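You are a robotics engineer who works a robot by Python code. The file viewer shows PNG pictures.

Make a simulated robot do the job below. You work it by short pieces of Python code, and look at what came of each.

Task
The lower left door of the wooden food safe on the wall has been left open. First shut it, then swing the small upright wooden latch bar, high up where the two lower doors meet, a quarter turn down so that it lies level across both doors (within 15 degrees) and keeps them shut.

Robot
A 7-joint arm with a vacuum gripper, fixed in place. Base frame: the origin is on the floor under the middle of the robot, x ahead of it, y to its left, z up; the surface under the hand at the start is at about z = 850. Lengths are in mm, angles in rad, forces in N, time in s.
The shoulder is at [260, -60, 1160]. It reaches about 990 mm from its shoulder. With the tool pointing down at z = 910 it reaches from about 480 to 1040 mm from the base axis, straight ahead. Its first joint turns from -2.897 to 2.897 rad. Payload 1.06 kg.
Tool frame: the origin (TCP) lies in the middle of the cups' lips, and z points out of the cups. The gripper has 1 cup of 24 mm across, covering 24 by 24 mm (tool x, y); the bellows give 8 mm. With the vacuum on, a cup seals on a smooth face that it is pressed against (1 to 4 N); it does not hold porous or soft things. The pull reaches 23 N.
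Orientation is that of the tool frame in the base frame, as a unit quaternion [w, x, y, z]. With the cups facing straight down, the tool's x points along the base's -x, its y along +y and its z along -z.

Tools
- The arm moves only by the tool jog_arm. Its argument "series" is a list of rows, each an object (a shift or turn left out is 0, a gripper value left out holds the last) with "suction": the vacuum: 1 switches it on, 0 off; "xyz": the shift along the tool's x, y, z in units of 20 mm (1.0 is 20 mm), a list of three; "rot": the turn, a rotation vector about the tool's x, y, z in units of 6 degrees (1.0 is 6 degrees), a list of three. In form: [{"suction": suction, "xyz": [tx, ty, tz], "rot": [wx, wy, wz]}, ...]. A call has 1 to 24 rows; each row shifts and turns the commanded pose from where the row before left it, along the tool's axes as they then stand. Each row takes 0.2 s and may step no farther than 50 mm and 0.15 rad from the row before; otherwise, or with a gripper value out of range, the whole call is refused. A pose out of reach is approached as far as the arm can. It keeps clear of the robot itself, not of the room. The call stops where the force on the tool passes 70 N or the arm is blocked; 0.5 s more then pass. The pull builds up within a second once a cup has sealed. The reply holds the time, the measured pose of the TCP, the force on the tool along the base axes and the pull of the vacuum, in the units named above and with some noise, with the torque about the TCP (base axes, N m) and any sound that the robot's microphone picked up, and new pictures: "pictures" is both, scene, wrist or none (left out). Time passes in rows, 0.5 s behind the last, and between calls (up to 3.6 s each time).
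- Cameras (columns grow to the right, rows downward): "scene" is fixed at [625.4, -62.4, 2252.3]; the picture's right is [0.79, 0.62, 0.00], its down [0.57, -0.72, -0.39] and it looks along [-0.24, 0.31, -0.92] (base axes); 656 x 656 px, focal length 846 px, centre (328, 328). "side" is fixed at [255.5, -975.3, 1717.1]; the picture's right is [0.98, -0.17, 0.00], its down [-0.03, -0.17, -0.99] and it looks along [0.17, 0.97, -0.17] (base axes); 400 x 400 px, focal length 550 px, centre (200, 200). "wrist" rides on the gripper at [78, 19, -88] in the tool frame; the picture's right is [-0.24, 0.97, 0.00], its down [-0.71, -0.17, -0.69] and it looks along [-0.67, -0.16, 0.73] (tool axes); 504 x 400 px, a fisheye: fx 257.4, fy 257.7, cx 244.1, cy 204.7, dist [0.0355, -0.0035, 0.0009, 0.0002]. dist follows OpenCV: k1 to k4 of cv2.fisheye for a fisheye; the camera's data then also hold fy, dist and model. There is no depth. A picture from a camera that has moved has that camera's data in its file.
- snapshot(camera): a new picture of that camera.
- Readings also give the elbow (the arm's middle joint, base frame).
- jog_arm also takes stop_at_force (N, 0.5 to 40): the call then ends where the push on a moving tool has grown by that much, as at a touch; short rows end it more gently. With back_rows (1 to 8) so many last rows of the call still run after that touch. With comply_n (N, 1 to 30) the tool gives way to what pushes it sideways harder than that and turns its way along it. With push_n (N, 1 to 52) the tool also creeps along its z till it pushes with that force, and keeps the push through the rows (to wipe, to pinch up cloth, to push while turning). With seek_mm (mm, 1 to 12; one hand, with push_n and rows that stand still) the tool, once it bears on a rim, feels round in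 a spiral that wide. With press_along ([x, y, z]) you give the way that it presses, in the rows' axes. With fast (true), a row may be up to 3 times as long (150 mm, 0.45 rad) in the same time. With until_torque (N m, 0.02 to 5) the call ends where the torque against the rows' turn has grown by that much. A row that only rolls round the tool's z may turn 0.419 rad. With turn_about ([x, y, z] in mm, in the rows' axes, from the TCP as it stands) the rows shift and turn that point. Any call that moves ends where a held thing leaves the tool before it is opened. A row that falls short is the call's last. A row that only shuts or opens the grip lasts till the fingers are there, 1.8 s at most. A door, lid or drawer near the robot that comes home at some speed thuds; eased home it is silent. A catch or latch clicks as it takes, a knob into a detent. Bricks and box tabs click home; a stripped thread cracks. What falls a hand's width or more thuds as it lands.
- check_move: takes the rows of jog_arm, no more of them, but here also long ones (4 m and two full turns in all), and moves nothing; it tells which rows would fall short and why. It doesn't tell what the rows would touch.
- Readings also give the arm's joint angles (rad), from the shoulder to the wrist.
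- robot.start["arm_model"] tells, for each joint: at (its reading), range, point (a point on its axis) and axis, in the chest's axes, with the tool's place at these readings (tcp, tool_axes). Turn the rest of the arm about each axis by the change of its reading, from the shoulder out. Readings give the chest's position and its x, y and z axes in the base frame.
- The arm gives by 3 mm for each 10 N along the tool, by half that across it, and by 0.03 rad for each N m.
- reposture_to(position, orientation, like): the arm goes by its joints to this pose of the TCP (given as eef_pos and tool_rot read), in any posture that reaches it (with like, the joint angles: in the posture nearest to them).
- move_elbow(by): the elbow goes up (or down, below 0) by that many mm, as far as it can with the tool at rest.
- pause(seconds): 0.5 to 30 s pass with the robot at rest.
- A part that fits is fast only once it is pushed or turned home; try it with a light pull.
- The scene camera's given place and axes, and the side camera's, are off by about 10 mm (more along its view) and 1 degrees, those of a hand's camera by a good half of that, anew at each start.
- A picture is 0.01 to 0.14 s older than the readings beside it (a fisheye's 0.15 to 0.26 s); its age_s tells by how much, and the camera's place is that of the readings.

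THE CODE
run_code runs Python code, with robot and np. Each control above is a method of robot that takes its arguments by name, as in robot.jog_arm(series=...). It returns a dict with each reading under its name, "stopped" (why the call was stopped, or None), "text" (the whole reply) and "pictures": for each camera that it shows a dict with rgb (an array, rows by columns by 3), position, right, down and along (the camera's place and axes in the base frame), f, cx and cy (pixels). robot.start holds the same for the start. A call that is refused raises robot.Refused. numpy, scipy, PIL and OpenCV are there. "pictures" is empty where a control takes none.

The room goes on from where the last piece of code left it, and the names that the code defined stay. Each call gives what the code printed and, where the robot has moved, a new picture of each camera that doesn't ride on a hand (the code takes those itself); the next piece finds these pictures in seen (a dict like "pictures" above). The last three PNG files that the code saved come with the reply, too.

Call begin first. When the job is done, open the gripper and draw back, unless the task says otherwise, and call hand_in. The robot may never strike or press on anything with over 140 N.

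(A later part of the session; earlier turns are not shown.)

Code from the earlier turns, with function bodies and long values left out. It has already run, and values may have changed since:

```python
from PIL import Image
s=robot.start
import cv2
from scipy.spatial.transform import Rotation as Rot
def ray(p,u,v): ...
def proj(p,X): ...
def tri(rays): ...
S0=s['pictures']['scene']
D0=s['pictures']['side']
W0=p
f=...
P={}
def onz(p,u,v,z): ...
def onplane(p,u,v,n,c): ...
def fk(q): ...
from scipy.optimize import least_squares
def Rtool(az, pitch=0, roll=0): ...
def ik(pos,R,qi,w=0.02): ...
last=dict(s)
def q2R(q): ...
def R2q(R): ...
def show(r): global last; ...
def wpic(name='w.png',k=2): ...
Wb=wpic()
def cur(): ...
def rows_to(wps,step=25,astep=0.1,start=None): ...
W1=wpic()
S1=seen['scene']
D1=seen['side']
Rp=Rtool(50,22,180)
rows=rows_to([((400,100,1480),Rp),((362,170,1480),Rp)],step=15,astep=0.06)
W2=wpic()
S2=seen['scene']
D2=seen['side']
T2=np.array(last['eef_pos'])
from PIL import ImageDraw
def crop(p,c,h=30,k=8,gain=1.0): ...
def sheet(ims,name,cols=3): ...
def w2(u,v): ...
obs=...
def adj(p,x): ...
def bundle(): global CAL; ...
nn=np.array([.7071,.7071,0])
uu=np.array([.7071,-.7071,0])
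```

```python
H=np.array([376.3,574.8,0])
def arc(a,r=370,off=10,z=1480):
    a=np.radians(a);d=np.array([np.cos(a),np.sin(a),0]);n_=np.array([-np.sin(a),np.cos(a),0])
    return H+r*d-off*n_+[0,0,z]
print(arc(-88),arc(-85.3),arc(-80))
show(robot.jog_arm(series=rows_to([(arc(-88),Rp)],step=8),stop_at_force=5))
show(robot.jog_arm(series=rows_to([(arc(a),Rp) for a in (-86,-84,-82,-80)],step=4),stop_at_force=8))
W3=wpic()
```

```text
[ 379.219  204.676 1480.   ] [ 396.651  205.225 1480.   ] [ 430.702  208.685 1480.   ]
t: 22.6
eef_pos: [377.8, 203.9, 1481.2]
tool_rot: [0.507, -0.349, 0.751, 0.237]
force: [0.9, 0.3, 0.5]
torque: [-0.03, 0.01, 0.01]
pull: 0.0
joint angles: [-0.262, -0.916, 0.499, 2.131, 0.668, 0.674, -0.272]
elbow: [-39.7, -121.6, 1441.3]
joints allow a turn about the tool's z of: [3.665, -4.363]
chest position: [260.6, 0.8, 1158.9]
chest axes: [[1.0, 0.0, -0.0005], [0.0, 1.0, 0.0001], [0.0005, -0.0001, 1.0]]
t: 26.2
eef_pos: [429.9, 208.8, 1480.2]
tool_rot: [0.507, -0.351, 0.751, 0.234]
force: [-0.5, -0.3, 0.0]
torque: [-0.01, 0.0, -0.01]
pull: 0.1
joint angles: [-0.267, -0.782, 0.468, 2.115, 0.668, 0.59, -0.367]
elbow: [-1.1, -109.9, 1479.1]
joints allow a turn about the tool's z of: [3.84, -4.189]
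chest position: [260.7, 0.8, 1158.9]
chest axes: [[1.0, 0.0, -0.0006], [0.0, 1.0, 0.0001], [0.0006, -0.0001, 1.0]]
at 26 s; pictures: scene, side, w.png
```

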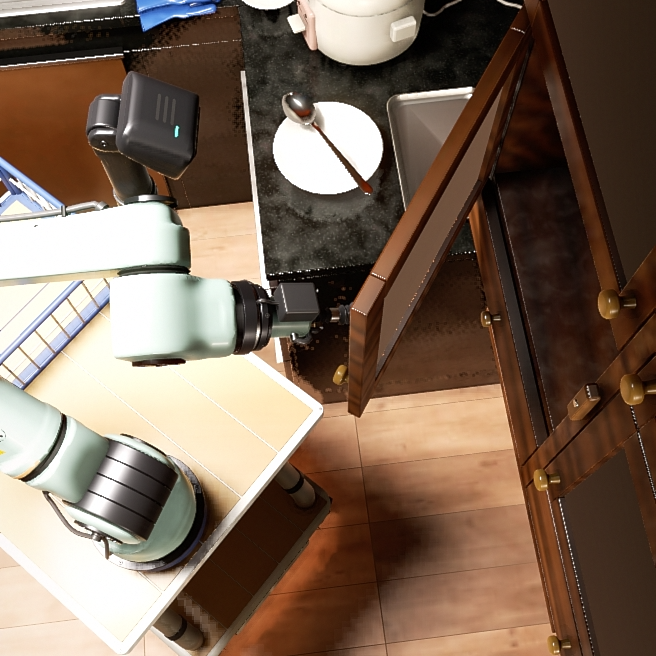

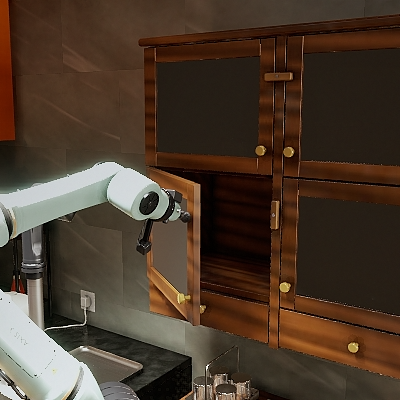

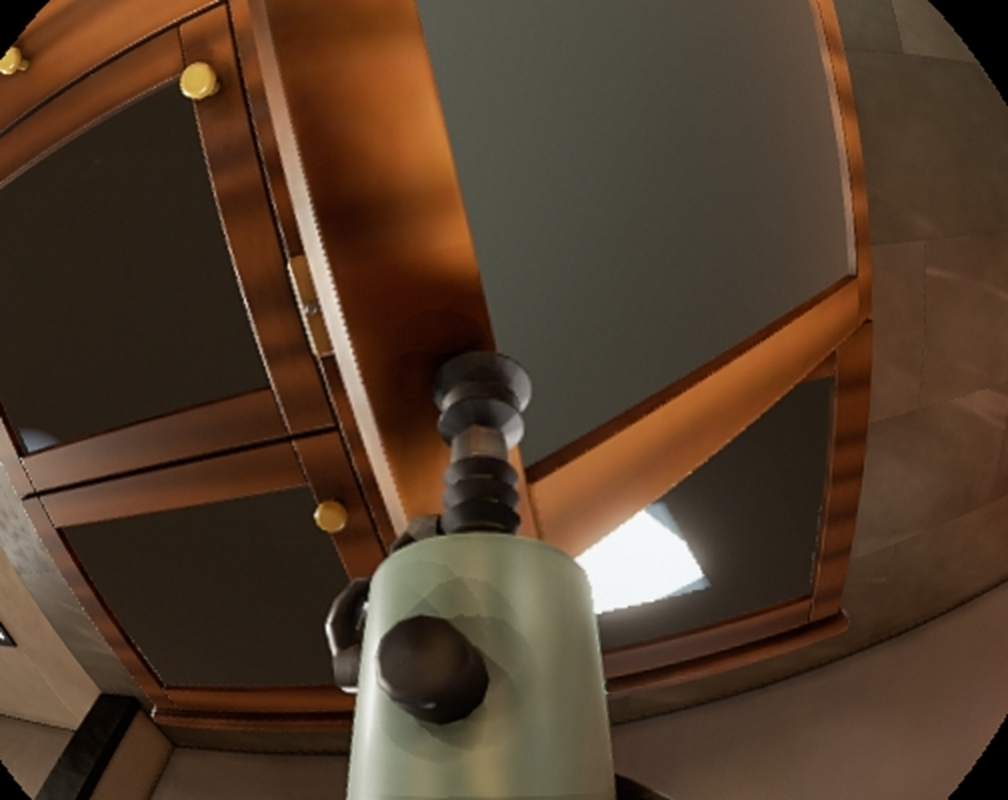

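```python
A=np.linspace(-80,-50,11)[1:]
wps=[(arc(a,r=372,off=10-6*t),Rtool(50-5*t,22-17*t,180)) for a,t in zip(A,np.linspace(0,1,11)[1:])]
rows=rows_to(wps,step=11);print(len(rows),robot.check_move(series=rows)['text'])
show(robot.jog_arm(series=rows,stop_at_force=6))
W4=wpic()
```

```text
20 every row is in reach
t: 35.1
eef_pos: [612.1, 288.1, 1479.0]
tool_rot: [0.623, -0.281, 0.682, 0.261]
force: [-0.2, 0.6, 0.5]
torque: [-0.01, 0.04, 0.0]
pull: 0.2
joint angles: [-0.63, -0.255, 0.257, 2.014, 0.702, -0.134, -0.62]
elbow: [199.2, -92.1, 1569.7]
joints allow a turn about the tool's z of: [5.061, -4.189]
chest position: [260.9, 0.9, 1158.9]
chest axes: [[1.0, 0.0, -0.0008], [0.0, 1.0, 0.0], [0.0008, 0.0, 1.0]]
at 35 s; pictures: scene, side, w.png
```

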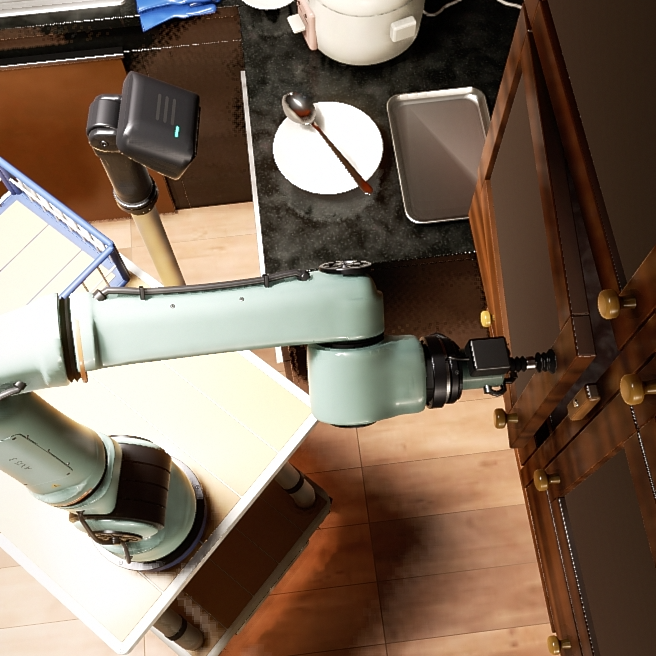

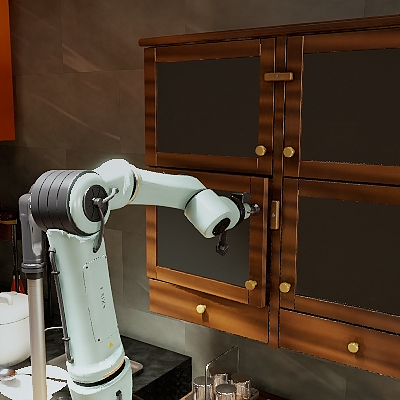

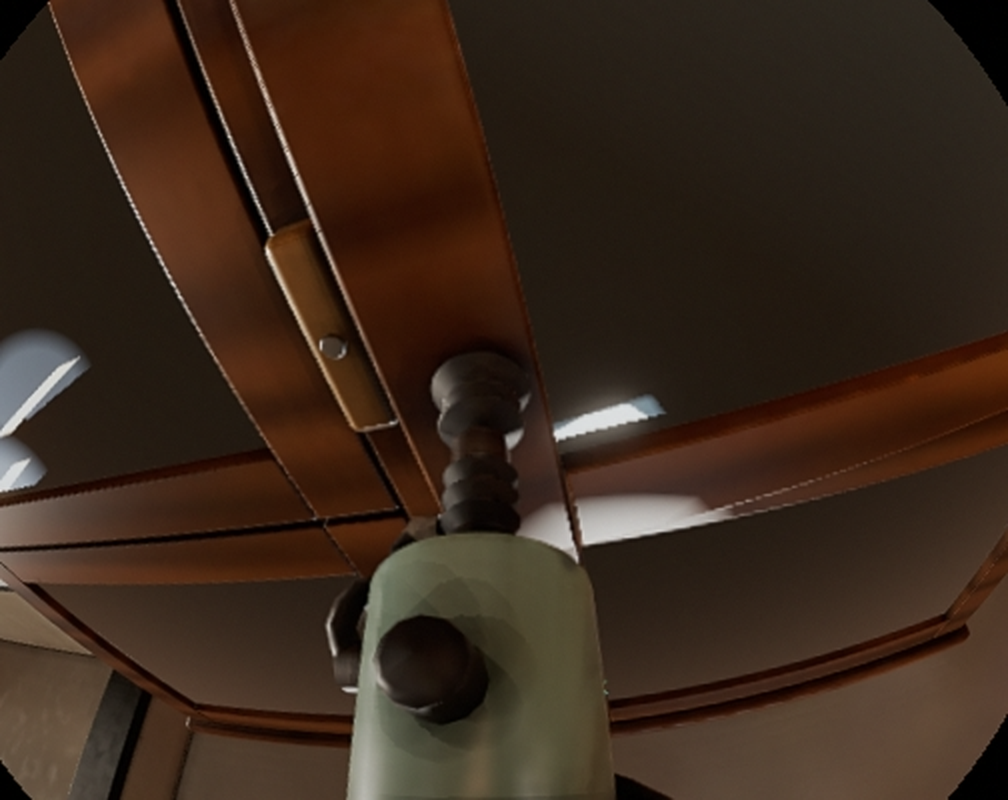

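```python
def un(): 
    p=np.array(last['eef_pos']);F=np.array(last['force']);print('u %.1f n %.1f z %.1f | Fu %.1f Fn %.1f Fz %.1f'%(p@uu,p@nn,p[2],F@uu,F@nn,F[2]),last.get('stopped'))
def UN(u,n,z): return u*uu+n*nn+np.array([0,0,z])
R45=Rtool(45,0,180)
un()
show(robot.jog_arm(series=rows_to([(UN(231,660,1480),R45)],step=3,astep=0.02),stop_at_force=5));un()
if not last['stopped']:
    show(robot.jog_arm(series=rows_to([(UN(231,688,1480),R45)],step=1.2),stop_at_force=6));un()
W5=wpic()
```

```text
u 229.1 n 636.5 z 1479.0 | Fu -0.6 Fn 0.3 Fz 0.5 None
t: 37.2
eef_pos: [629.9, 303.0, 1480.7]
tool_rot: [0.653, -0.272, 0.653, 0.27]
force: [0.1, 1.0, -0.4]
torque: [-0.01, -0.02, 0.02]
pull: 0.1
joint angles: [-0.876, -0.192, 0.066, 2.025, 0.545, -0.302, -0.515]
elbow: [231.4, -87.6, 1573.6]
joints allow a turn about the tool's z of: [5.061, -4.014]
chest position: [261.0, 0.9, 1158.9]
chest axes: [[1.0, 0.0, -0.0008], [0.0, 1.0, 0.0], [0.0008, 0.0, 1.0]]
u 231.2 n 659.7 z 1480.7 | Fu -0.6 Fn 0.8 Fz -0.4 None
t: 41.6
eef_pos: [641.4, 316.7, 1482.0]
tool_rot: [0.654, -0.272, 0.652, 0.271]
force: [-3.2, -3.5, 0.4]
torque: [0.0, 0.02, 0.02]
pull: 0.1
joint angles: [-0.88, -0.148, 0.061, 1.99, 0.524, -0.309, -0.496]
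elbow: [245.9, -78.3, 1574.5]
joints allow a turn about the tool's z of: [5.061, -3.84]
chest position: [260.8, 0.7, 1158.9]
chest axes: [[1.0, 0.0, -0.0007], [0.0, 1.0, 0.0002], [0.0007, -0.0002, 1.0]]
stopped in row 20: the force on the tool changed by as much as was asked; the commanded pose now lies on the row's line, as far along as the tool got
u 229.6 n 677.5 z 1482.0 | Fu 0.2 Fn -4.7 Fz 0.4 stopped in row 20: the force on the tool changed by as much as was asked; the commanded pose now lies on the row's line, as far along as the tool got
at 42 s; pictures: scene, side, w.png
```

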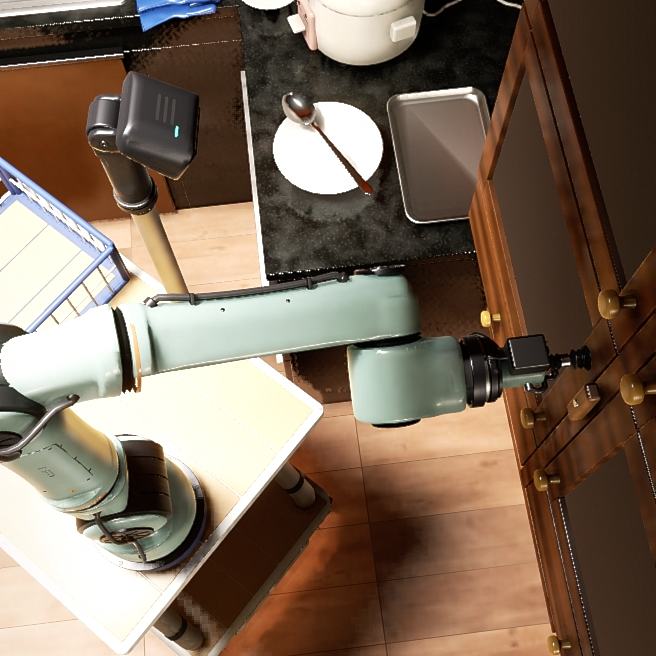

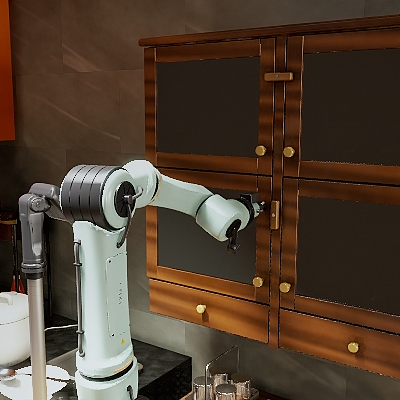

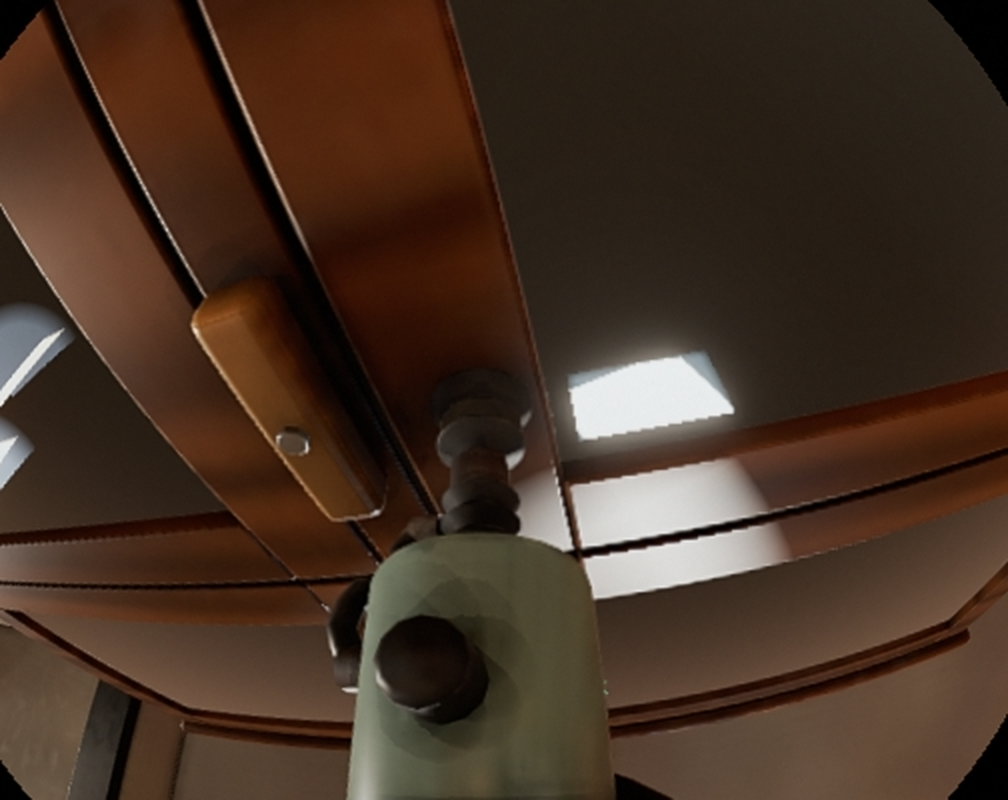

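```python
show(robot.jog_arm(series=rows_to([(UN(230,665,1482),R45)],step=2)+[{'xyz':[0,0,-.4]}]*5));un()
W6=wpic('w6.png')
show(robot.jog_arm(series=rows_to([(UN(300,620,1500),R45)],step=10)));un()
robot.pause(seconds=0.5)
W7=wpic('w7.png')
```

```text
t: 44.5
eef_pos: [607.7, 279.5, 1480.1]
tool_rot: [0.653, -0.273, 0.653, 0.27]
force: [-0.2, -0.4, 1.1]
torque: [-0.06, -0.01, 0.01]
pull: 0.1
joint angles: [-0.857, -0.272, 0.089, 2.096, 0.56, -0.291, -0.522]
elbow: [206.8, -112.0, 1568.3]
joints allow a turn about the tool's z of: [5.061, -4.014]
chest position: [260.9, 0.9, 1158.9]
chest axes: [[1.0, 0.0, -0.0008], [0.0, 1.0, 0.0], [0.0008, 0.0, 1.0]]
u 232.1 n 627.3 z 1480.1 | Fu 0.1 Fn -0.4 Fz 1.1 None
t: 46.3
eef_pos: [648.6, 227.4, 1500.6]
tool_rot: [0.652, -0.269, 0.654, 0.273]
force: [-0.7, -0.4, -0.1]
torque: [-0.02, -0.01, -0.02]
pull: 0.0
joint angles: [-1.061, -0.318, -0.222, 2.1, 0.276, -0.232, -0.332]
elbow: [223.6, -144.9, 1564.0]
joints allow a turn about the tool's z of: [5.236, -4.189]
chest position: [261.0, 0.7, 1158.9]
chest axes: [[1.0, 0.0, -0.0008], [0.0, 1.0, 0.0002], [0.0008, -0.0002, 1.0]]
u 297.8 n 619.4 z 1500.6 | Fu -0.2 Fn -0.8 Fz -0.1 None
at 47 s; pictures: scene, side, w6.png, w7.png
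```

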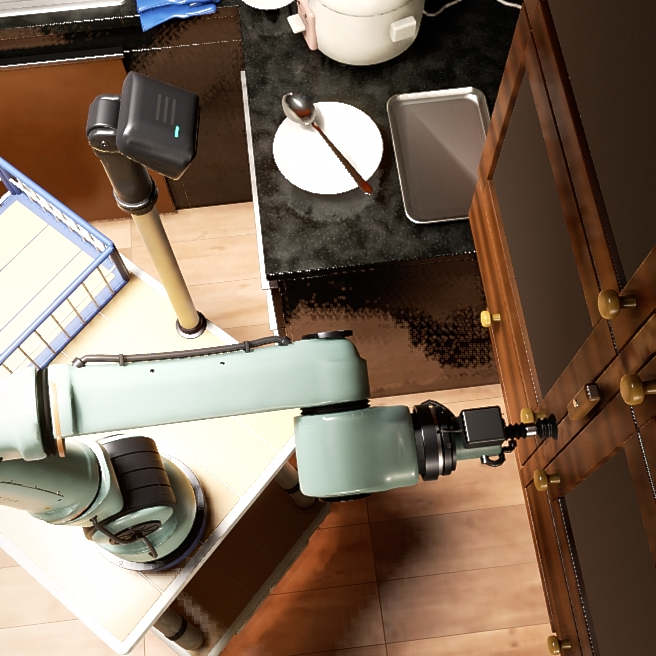

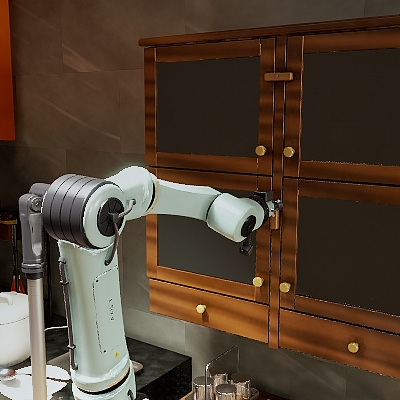

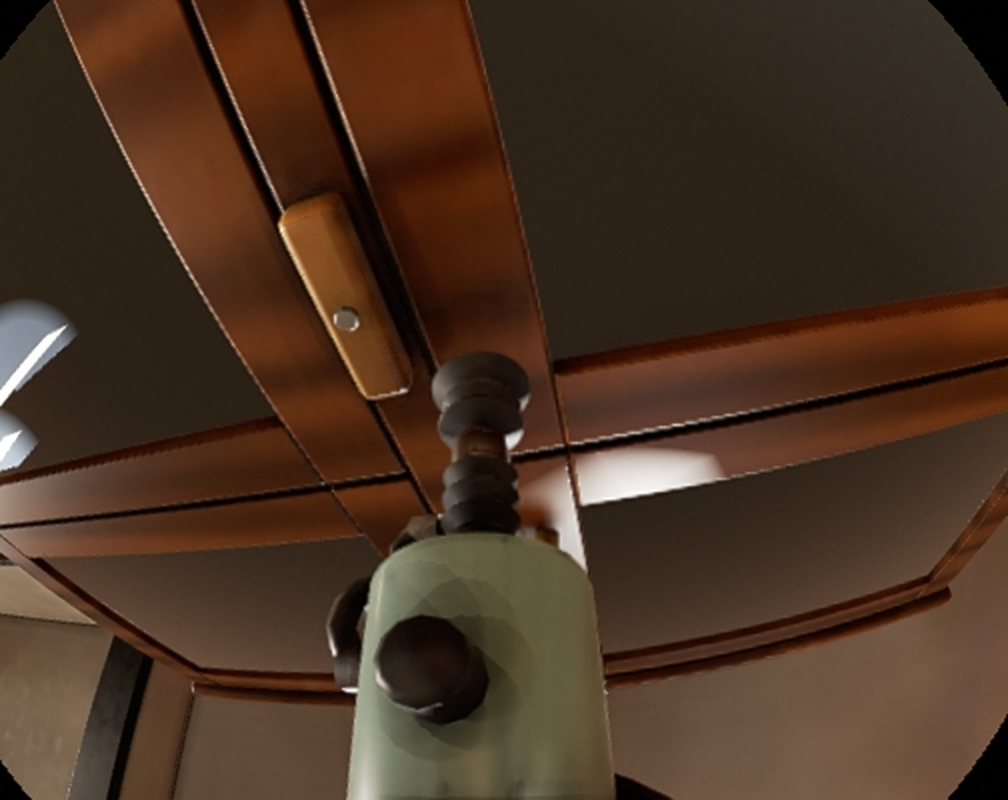

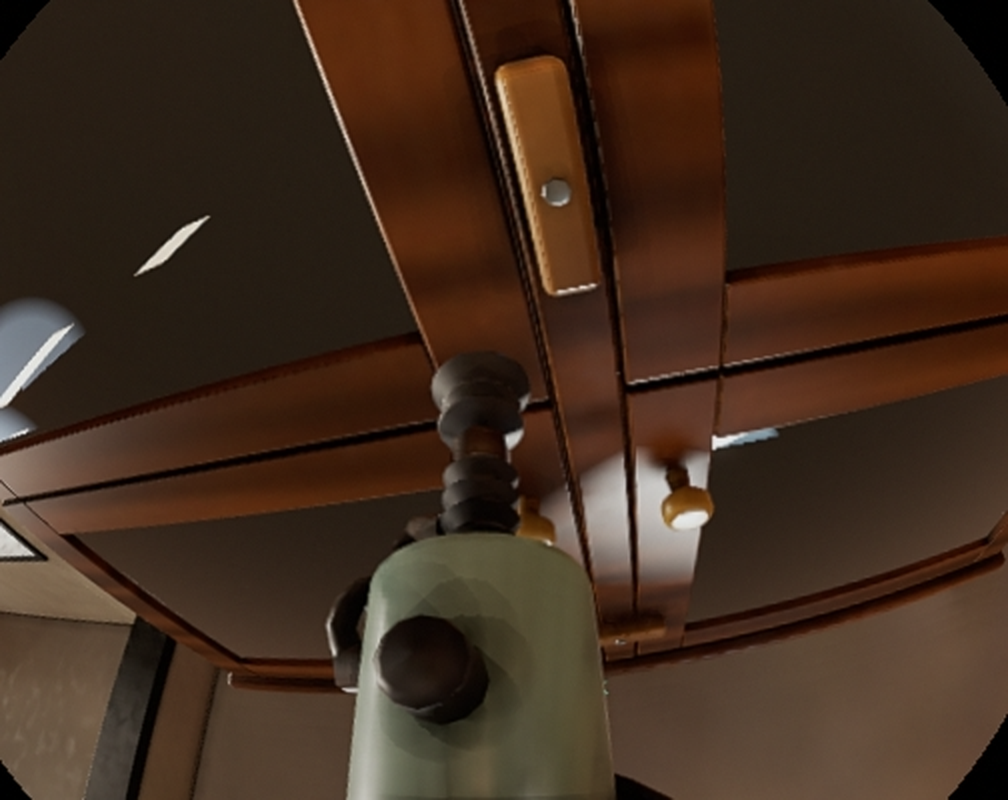

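```python
for pic,uv in [(W4,(332,347)),(W5,(291,441)),(W6,(345,319)),(W7,(556,192))]: obs.append(('W',pic,'latch',w2(*uv)))
obs.append(('W',W7,np.array(last['eef_pos']),w2(481,386)))
for pic,uv in [(W7,(720,372)),(W6,(569,446)),(W5,(578,555))]: obs.append(('W',pic,'jL',w2(*uv)))
for pic,uv in [(W4,(322,519)),(W6,(328,486)),(W5,(298,578))]: obs.append(('W',pic,'jR',w2(*uv)))
P['jL']=UN(212,671,1555);P['jR']=UN(325,671,1555)
for k in bundle(): print(k,P[k],'u %.1f n %.1f'%(P[k]@uu,P[k]@nn))
def rect(pic,t,n,u0=270,z0=1467,h=60,k=5):
    pic=adj(pic,CAL[t]);N=2*h*k
    U,Z=np.meshgrid(u0+(np.arange(N)-N/2)/k,z0-(np.arange(N)-N/2)/k)
    X=U[...,None]*uu+n*nn+Z[...,None]*np.array([0,0,1.])-pic['position']
    c=np.stack([X@pic['right'],X@pic['down'],X@pic['along']],-1)
    if pic.get('model')=='fisheye':
        r=np.hypot(c[...,0],c[...,1]);th=np.arctan2(r,c[...,2]);kk=pic['dist'];td=th*(1+kk[0]*th**2+kk[1]*th**4+kk[2]*th**6+kk[3]*th**8)
        mx=pic['cx']+pic['f']*td*c[...,0]/r;my=pic['cy']+pic['fy']*td*c[...,1]/r
    else: mx=pic['cx']+pic['f']*c[...,0]/c[...,2];my=pic['cy']+pic['f']*c[...,1]/c[...,2]
    a=cv2.remap(pic['rgb'],mx.astype(np.float32),my.astype(np.float32),cv2.INTER_CUBIC)
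    im=Image.fromarray((255*(a/255.)**.7).astype(np.uint8));d=ImageDraw.Draw(im)
    for v in range(-h,h+1,10):
        x=N/2+v*k;d.line([x,0,x,8],fill='cyan');d.text((x-8,10),str(u0+v),fill='cyan');d.line([0,x,8,x],fill='cyan');d.text((10,x-5),str(z0-v),fill='cyan')
    d.line([N/2-6,N/2,N/2+6,N/2],fill='lime');d.line([N/2,N/2-6,N/2,N/2+6],fill='lime')
    return im
nl=P['latch']@nn+1.5
sheet([rect(w,'W',nl) for w in (W5,W6,W7)],'c.png')
```

```text
{'S': array([-5.585, -0.437, -1.749, -0.013, -0.006,  0.003]), 'D': array([-1.842,  4.591, -0.635,  0.008,  0.001, -0.007]), 'W': array([ 3.639,  4.063, -9.589, -0.004,  0.   ,  0.001])}
rms 0.6351631866626068 max 3.0594295308708297
LLknob [ 384.828  198.285 1295.569] u 131.9 n 412.3
LRknob [ 677.322  242.931 1296.724] u 307.2 n 650.7
Ldraw [ 504.62   421.169 1184.323] u 59.0 n 654.6
Rdraw [ 801.401  120.615 1188.159] u 481.4 n 652.0
ULknob [ 623.716  294.677 1621.217] u 232.7 n 649.4
URknob [ 675.602  242.183 1621.35 ] u 306.5 n 649.0
hingetop [ 375.573  573.158 1557.925] u -139.7 n 670.8
jL [ 626.939  323.629 1559.939] u 214.5 n 672.1
jR [ 699.705  246.629 1554.976] u 320.4 n 669.2
latch [ 653.324  272.095 1469.21 ] u 269.6 n 654.4
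stiletop [ 404.748  219.841 1555.053] u 130.7 n 441.6
ulatch [ 652.309  273.442 1794.27 ] u 267.9 n 654.6
at 47 s; pictures: c.png
```

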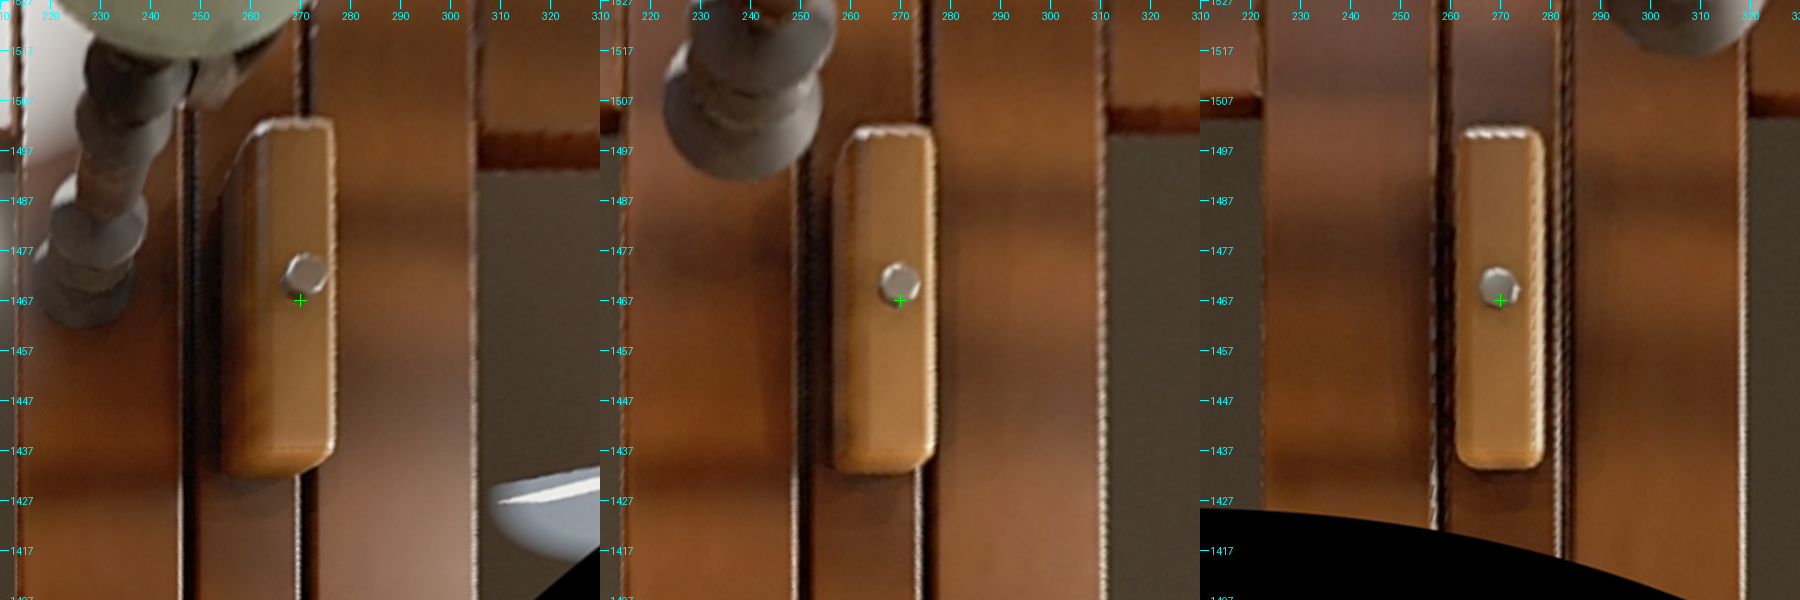

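```python
U0,Z0=269.6,1468.5
def lp(th,sgn=1,s_=25,lat=21,n=666):
    t=np.radians(th)  # th: clockwise (sgn=1) turn of the upper end as seen from the front
    return UN(U0+sgn*(s_*np.sin(t)-lat*np.cos(t)),n,Z0+s_*np.cos(t)+lat*np.sin(t))
show(robot.jog_arm(series=rows_to([(lp(0,lat=28,n=635),R45)],step=8)));un()
show(robot.jog_arm(series=rows_to([(lp(0,lat=28,n=666),R45)],step=2.5),stop_at_force=3));un()
r=robot.pause(seconds=1);show(r);un()
W8=wpic()
```

```text
t: 48.9
eef_pos: [622.4, 277.4, 1494.4]
tool_rot: [0.654, -0.268, 0.655, 0.267]
force: [-0.3, -0.2, 0.3]
torque: [0.02, 0.01, -0.01]
pull: 0.1
joint angles: [-0.808, -0.258, 0.099, 2.049, 0.538, -0.251, -0.499]
elbow: [210.0, -106.7, 1571.4]
joints allow a turn about the tool's z of: [5.061, -4.014]
chest position: [260.9, 0.8, 1158.9]
chest axes: [[1.0, 0.0, -0.0008], [0.0, 1.0, 0.0001], [0.0008, -0.0001, 1.0]]
u 243.9 n 636.2 z 1494.4 | Fu -0.1 Fn -0.4 Fz 0.3 None
t: 51.8
eef_pos: [640.5, 299.6, 1491.6]
tool_rot: [0.652, -0.272, 0.654, 0.27]
force: [0.1, 0.7, 0.4]
torque: [0.01, -0.04, -0.02]
pull: 0.0
joint angles: [-0.836, -0.185, 0.079, 1.998, 0.494, -0.271, -0.466]
elbow: [233.6, -85.8, 1573.4]
joints allow a turn about the tool's z of: [5.061, -4.014]
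chest position: [260.9, 0.9, 1158.9]
chest axes: [[1.0, 0.0, -0.0008], [0.0, 1.0, 0.0], [0.0008, 0.0, 1.0]]
u 241.1 n 664.7 z 1491.6 | Fu -0.4 Fn 0.6 Fz 0.4 None
t: 52.8
eef_pos: [640.9, 299.2, 1491.6]
tool_rot: [0.653, -0.271, 0.653, 0.271]
force: [-0.5, 0.1, 0.0]
mean force: [0.04, 0.34, -0.3]
torque: [0.01, 0.0, -0.03]
pull: 0.0
joint angles: [-0.838, -0.187, 0.075, 2.0, 0.49, -0.271, -0.463]
elbow: [234.9, -84.1, 1574.5]
chest position: [261.0, 0.9, 1158.9]
chest axes: [[1.0, 0.0, -0.0008], [0.0, 1.0, 0.0], [0.0008, 0.0, 1.0]]
u 241.6 n 664.7 z 1491.6 | Fu -0.4 Fn -0.3 Fz 0.0 None
at 53 s; pictures: scene, side, w.png
```

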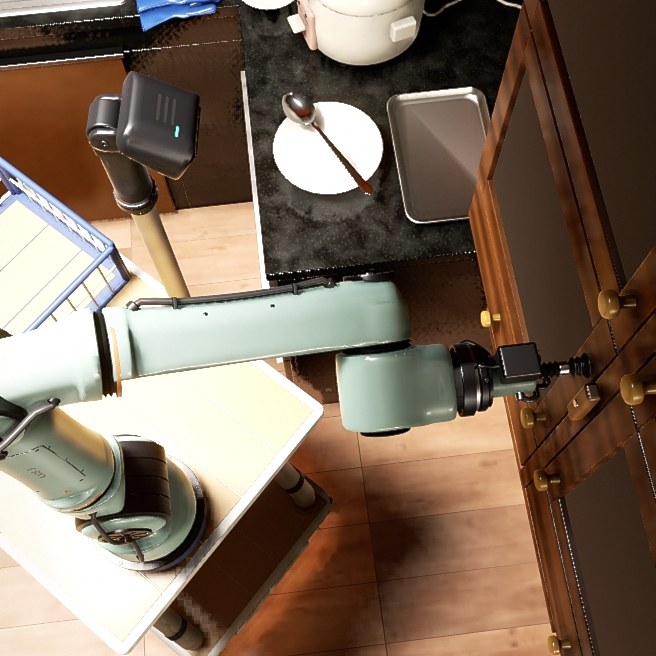

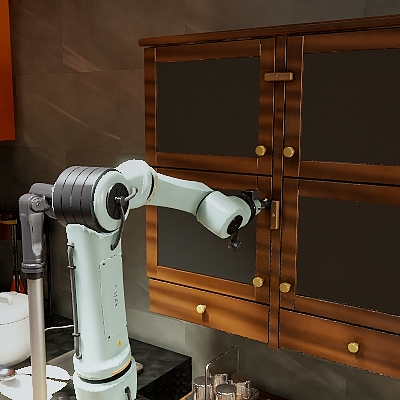

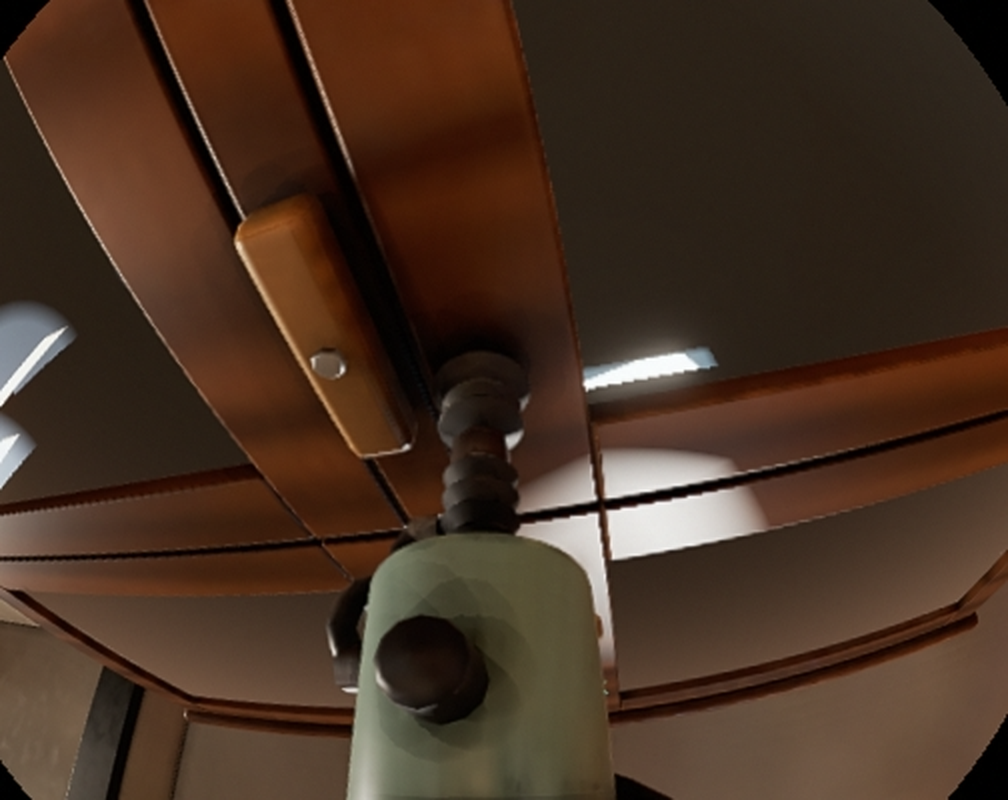

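```python
wps=[(lp(t,n=666.5),R45) for t in (0,8,16,25)]
show(robot.jog_arm(series=rows_to(wps,step=1.5),stop_at_force=5));un()
show(robot.pause(seconds=0.6));un()
W9=wpic()
sheet([rect(w,'W',nl) for w in (W8,W9)],'c.png')
```

```text
t: 55.7
eef_pos: [648.6, 294.7, 1497.9]
tool_rot: [0.655, -0.271, 0.651, 0.272]
force: [-2.1, 1.9, 0.0]
torque: [0.01, -0.01, -0.01]
pull: 0.0
joint angles: [-0.871, -0.185, 0.026, 1.998, 0.419, -0.271, -0.403]
elbow: [236.1, -88.5, 1573.9]
joints allow a turn about the tool's z of: [5.236, -4.014]
chest position: [260.9, 1.1, 1158.9]
chest axes: [[1.0, 0.0, -0.0007], [0.0, 1.0, -0.0002], [0.0007, 0.0002, 1.0]]
stopped in row 12: the force on the tool changed by as much as was asked; the commanded pose now lies on the row's line, as far along as the tool got
u 250.2 n 667.0 z 1497.9 | Fu -2.8 Fn -0.1 Fz 0.0 stopped in row 12: the force on the tool changed by as much as was asked; the commanded pose now lies on the row's line, as far along as the tool got
t: 56.3
eef_pos: [648.6, 294.7, 1497.9]
tool_rot: [0.655, -0.271, 0.651, 0.272]
force: [-2.2, 2.6, -0.2]
mean force: [-1.94, 1.74, -0.25]
torque: [0.01, 0.02, -0.03]
pull: 0.0
joint angles: [-0.871, -0.185, 0.026, 1.998, 0.419, -0.271, -0.403]
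elbow: [236.1, -88.5, 1573.9]
chest position: [260.9, 1.1, 1158.9]
chest axes: [[1.0, 0.0, -0.0007], [0.0, 1.0, -0.0002], [0.0007, 0.0002, 1.0]]
u 250.2 n 667.0 z 1497.9 | Fu -3.4 Fn 0.3 Fz -0.2 None
at 56 s; pictures: scene, side, w.png, c.png
```

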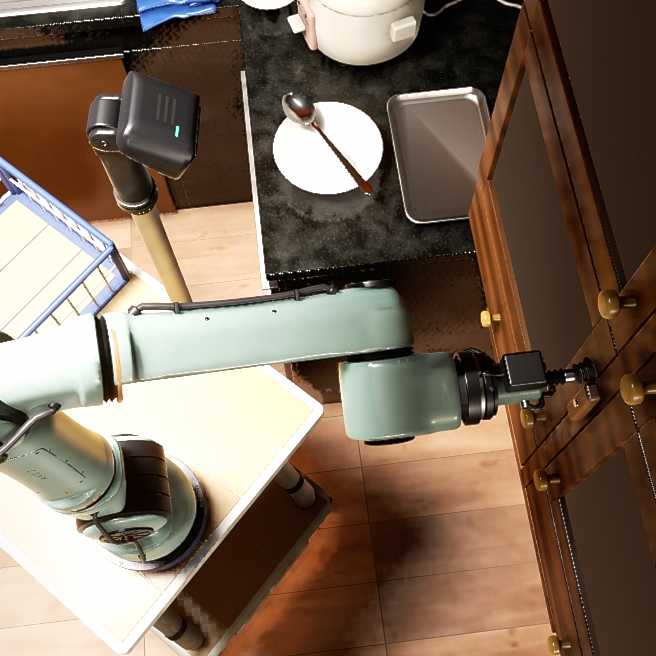

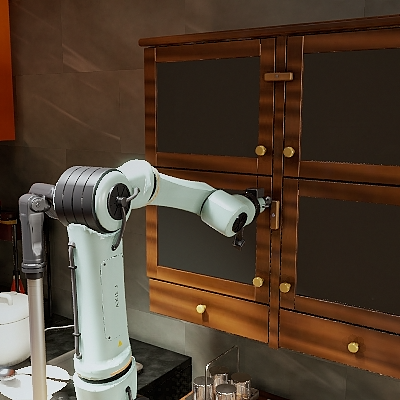

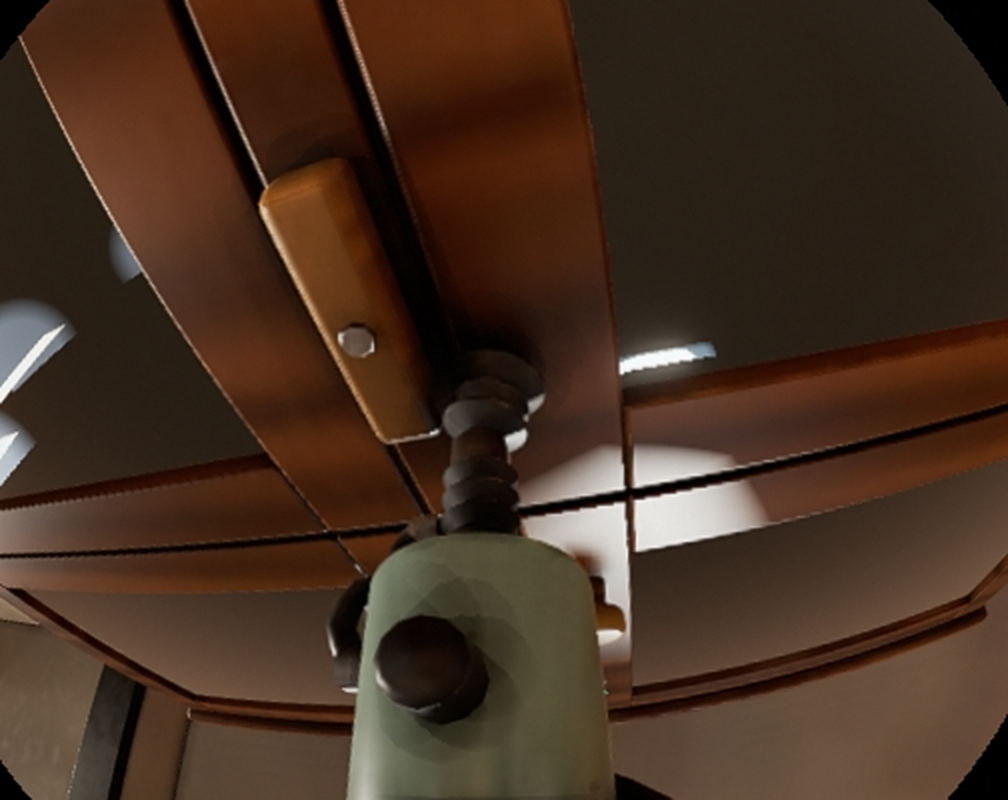

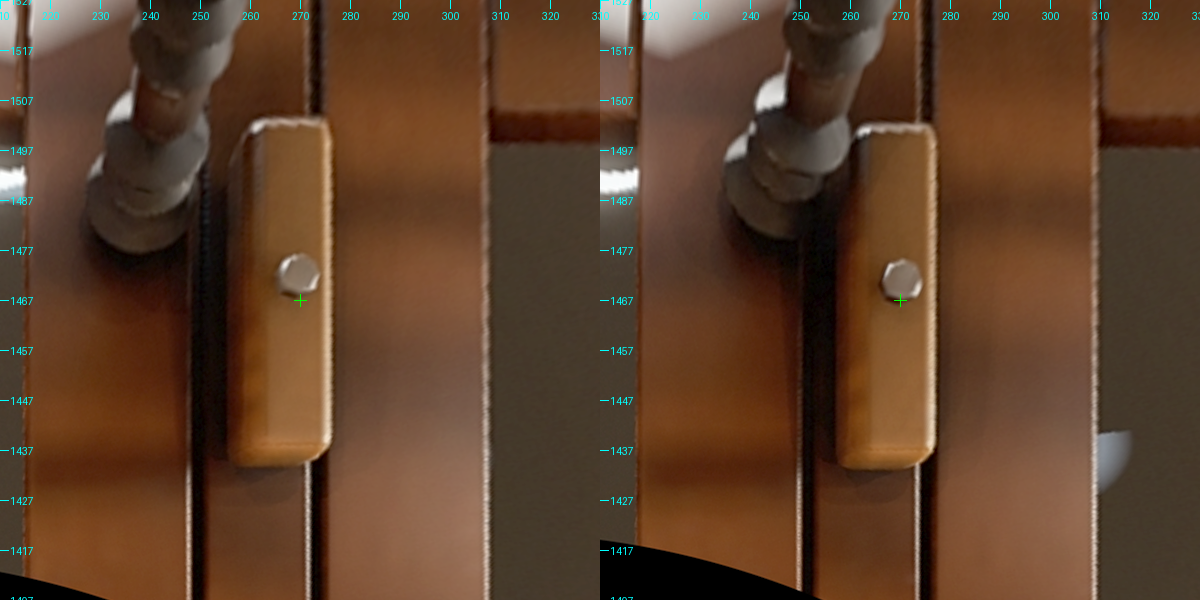

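```python
wps=[(lp(0,lat=27,n=664),R45),(lp(0,lat=27,n=636),R45),(lp(0,-1,lat=28,n=636),R45)]
show(robot.jog_arm(series=rows_to(wps,step=6)));un()
show(robot.jog_arm(series=rows_to([(lp(0,-1,lat=28,n=666.5),R45)],step=2.5),stop_at_force=3));un()
if not last['stopped']:
    wps=[(lp(t,-1,n=666.5),R45) for t in (0,8,16,25)]
    show(robot.jog_arm(series=rows_to(wps,step=1.5),stop_at_force=5));un()
show(robot.pause(seconds=0.6));un()
W10=wpic()
sheet([rect(w,'W',nl) for w in (W10,)],'c.png')
```

```text
t: 60.0
eef_pos: [661.0, 236.9, 1494.6]
tool_rot: [0.651, -0.271, 0.655, 0.271]
force: [0.0, 0.9, 0.6]
torque: [-0.02, 0.0, 0.02]
pull: 0.0
joint angles: [-1.058, -0.272, -0.227, 2.096, 0.202, -0.265, -0.255]
elbow: [232.1, -129.1, 1569.2]
joints allow a turn about the tool's z of: [5.411, -4.014]
chest position: [261.0, 0.7, 1158.8]
chest axes: [[1.0, 0.0, -0.0009], [0.0, 1.0, 0.0001], [0.0009, -0.0001, 1.0]]
u 299.9 n 634.9 z 1494.6 | Fu -0.6 Fn 0.6 Fz 0.6 None
t: 63.1
eef_pos: [681.5, 261.9, 1493.9]
tool_rot: [0.654, -0.271, 0.652, 0.271]
force: [-0.2, 0.6, -0.1]
torque: [0.01, -0.01, 0.0]
pull: 0.0
joint angles: [-1.103, -0.19, -0.278, 2.044, 0.152, -0.3, -0.197]
elbow: [250.9, -104.0, 1572.9]
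joints allow a turn about the tool's z of: [5.236, -4.014]
chest position: [261.0, 0.8, 1158.8]
chest axes: [[1.0, 0.0, -0.0009], [0.0, 1.0, 0.0], [0.0009, 0.0, 1.0]]
u 296.7 n 667.1 z 1493.9 | Fu -0.6 Fn 0.3 Fz -0.1 None
t: 66.7
eef_pos: [667.9, 274.9, 1498.4]
tool_rot: [0.654, -0.27, 0.652, 0.271]
force: [0.4, -0.5, -0.2]
torque: [0.02, -0.02, -0.02]
pull: 0.0
joint angles: [-1.023, -0.19, -0.164, 2.016, 0.281, -0.274, -0.304]
elbow: [243.3, -96.0, 1574.5]
joints allow a turn about the tool's z of: [5.236, -4.014]
chest position: [261.0, 0.8, 1158.8]
chest axes: [[1.0, 0.0, -0.0009], [0.0, 1.0, 0.0001], [0.0009, -0.0001, 1.0]]
u 277.9 n 666.7 z 1498.4 | Fu 0.6 Fn -0.1 Fz -0.2 None
t: 67.3
eef_pos: [668.0, 274.7, 1498.3]
tool_rot: [0.654, -0.271, 0.652, 0.272]
force: [0.5, -0.9, 0.1]
mean force: [0.81, -0.41, -0.11]
torque: [-0.01, 0.01, 0.0]
pull: 0.1
joint angles: [-1.023, -0.19, -0.166, 2.016, 0.281, -0.274, -0.304]
elbow: [243.3, -96.0, 1574.5]
chest position: [261.0, 0.8, 1158.8]
chest axes: [[1.0, 0.0, -0.0009], [0.0, 1.0, 0.0001], [0.0009, -0.0001, 1.0]]
u 278.1 n 666.6 z 1498.3 | Fu 1.0 Fn -0.3 Fz 0.1 None
at 67 s; pictures: scene, side, w.png, c.png
```

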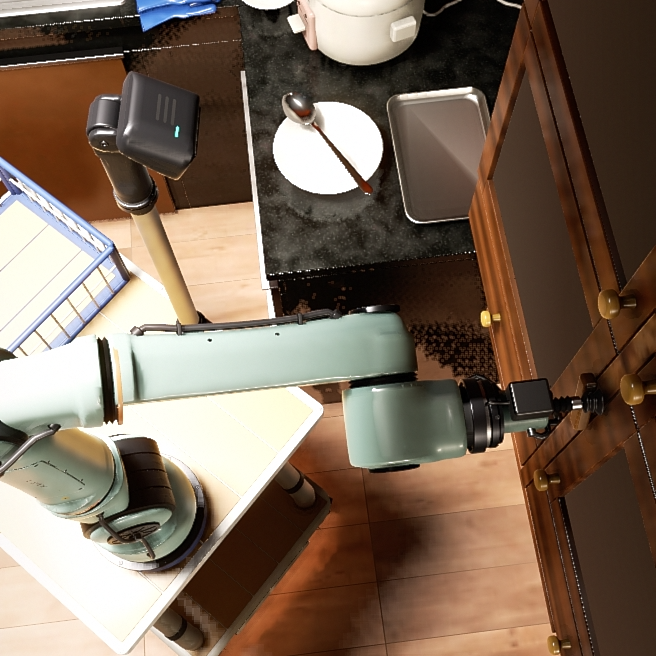

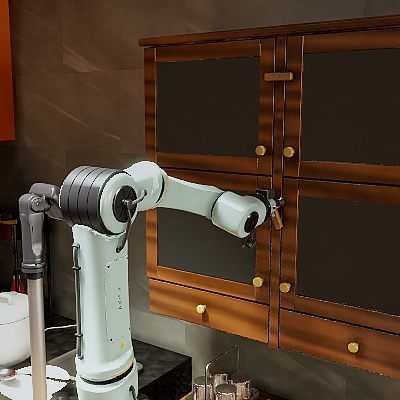

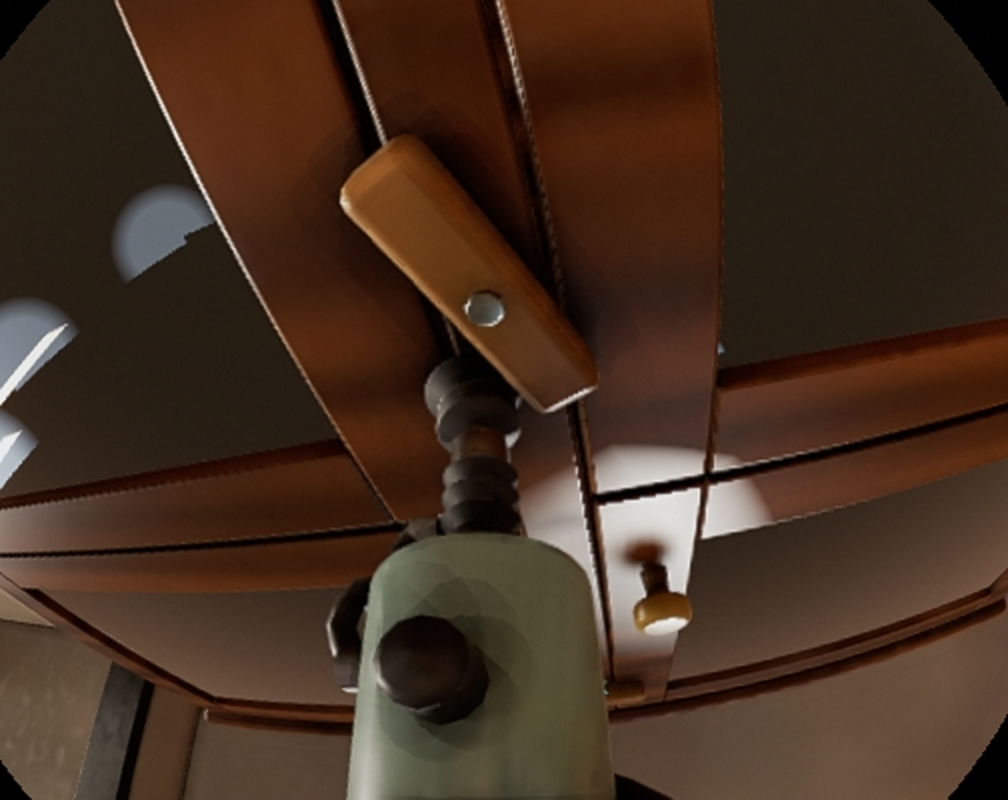

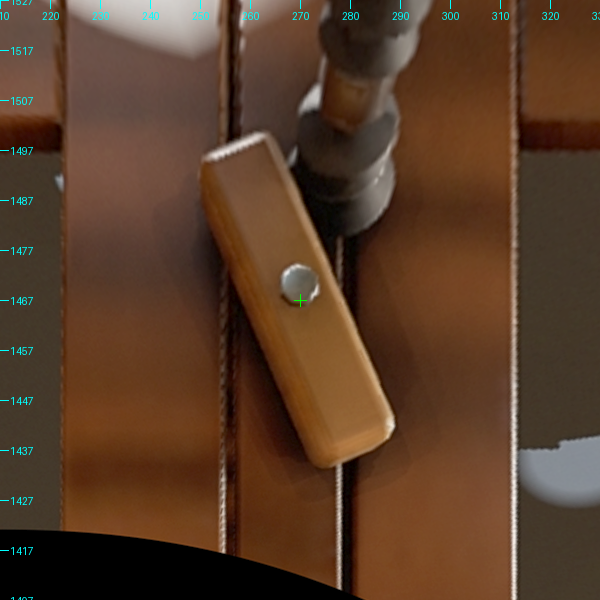

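```python
wps=[(lp(t,-1,n=666.5),R45) for t in np.arange(32,89,7)]
rows=rows_to(wps,step=2.1);print(len(rows))
show(robot.jog_arm(series=rows,stop_at_force=5));un()
show(robot.pause(seconds=0.6));un()
W11=wpic()
sheet([rect(w,'W',nl) for w in (W11,)],'c.png')
```

```text
19
t: 71.5
eef_pos: [644.2, 297.7, 1488.6]
tool_rot: [0.653, -0.268, 0.656, 0.267]
force: [-0.4, 0.6, 2.1]
torque: [-0.01, 0.0, -0.02]
pull: 0.0
joint angles: [-0.88, -0.18, 0.03, 1.997, 0.508, -0.274, -0.485]
elbow: [236.6, -84.2, 1576.6]
joints allow a turn about the tool's z of: [5.061, -4.014]
chest position: [261.0, 0.9, 1158.9]
chest axes: [[1.0, 0.0, -0.0008], [0.0, 1.0, 0.0], [0.0008, 0.0, 1.0]]
u 245.0 n 666.0 z 1488.6 | Fu -0.7 Fn 0.1 Fz 2.1 None
t: 72.1
eef_pos: [644.2, 297.7, 1488.8]
tool_rot: [0.653, -0.268, 0.656, 0.268]
force: [-0.2, 0.0, 1.4]
mean force: [0.55, -0.5, 1.2]
torque: [0.04, 0.0, -0.02]
pull: 0.0
joint angles: [-0.881, -0.18, 0.03, 1.997, 0.508, -0.274, -0.485]
elbow: [236.6, -84.2, 1576.6]
chest position: [260.9, 0.9, 1158.9]
chest axes: [[1.0, 0.0, -0.0008], [0.0, 1.0, 0.0], [0.0008, 0.0, 1.0]]
u 245.0 n 666.0 z 1488.8 | Fu -0.1 Fn -0.1 Fz 1.4 None
at 72 s; pictures: scene, side, w.png, c.png
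```

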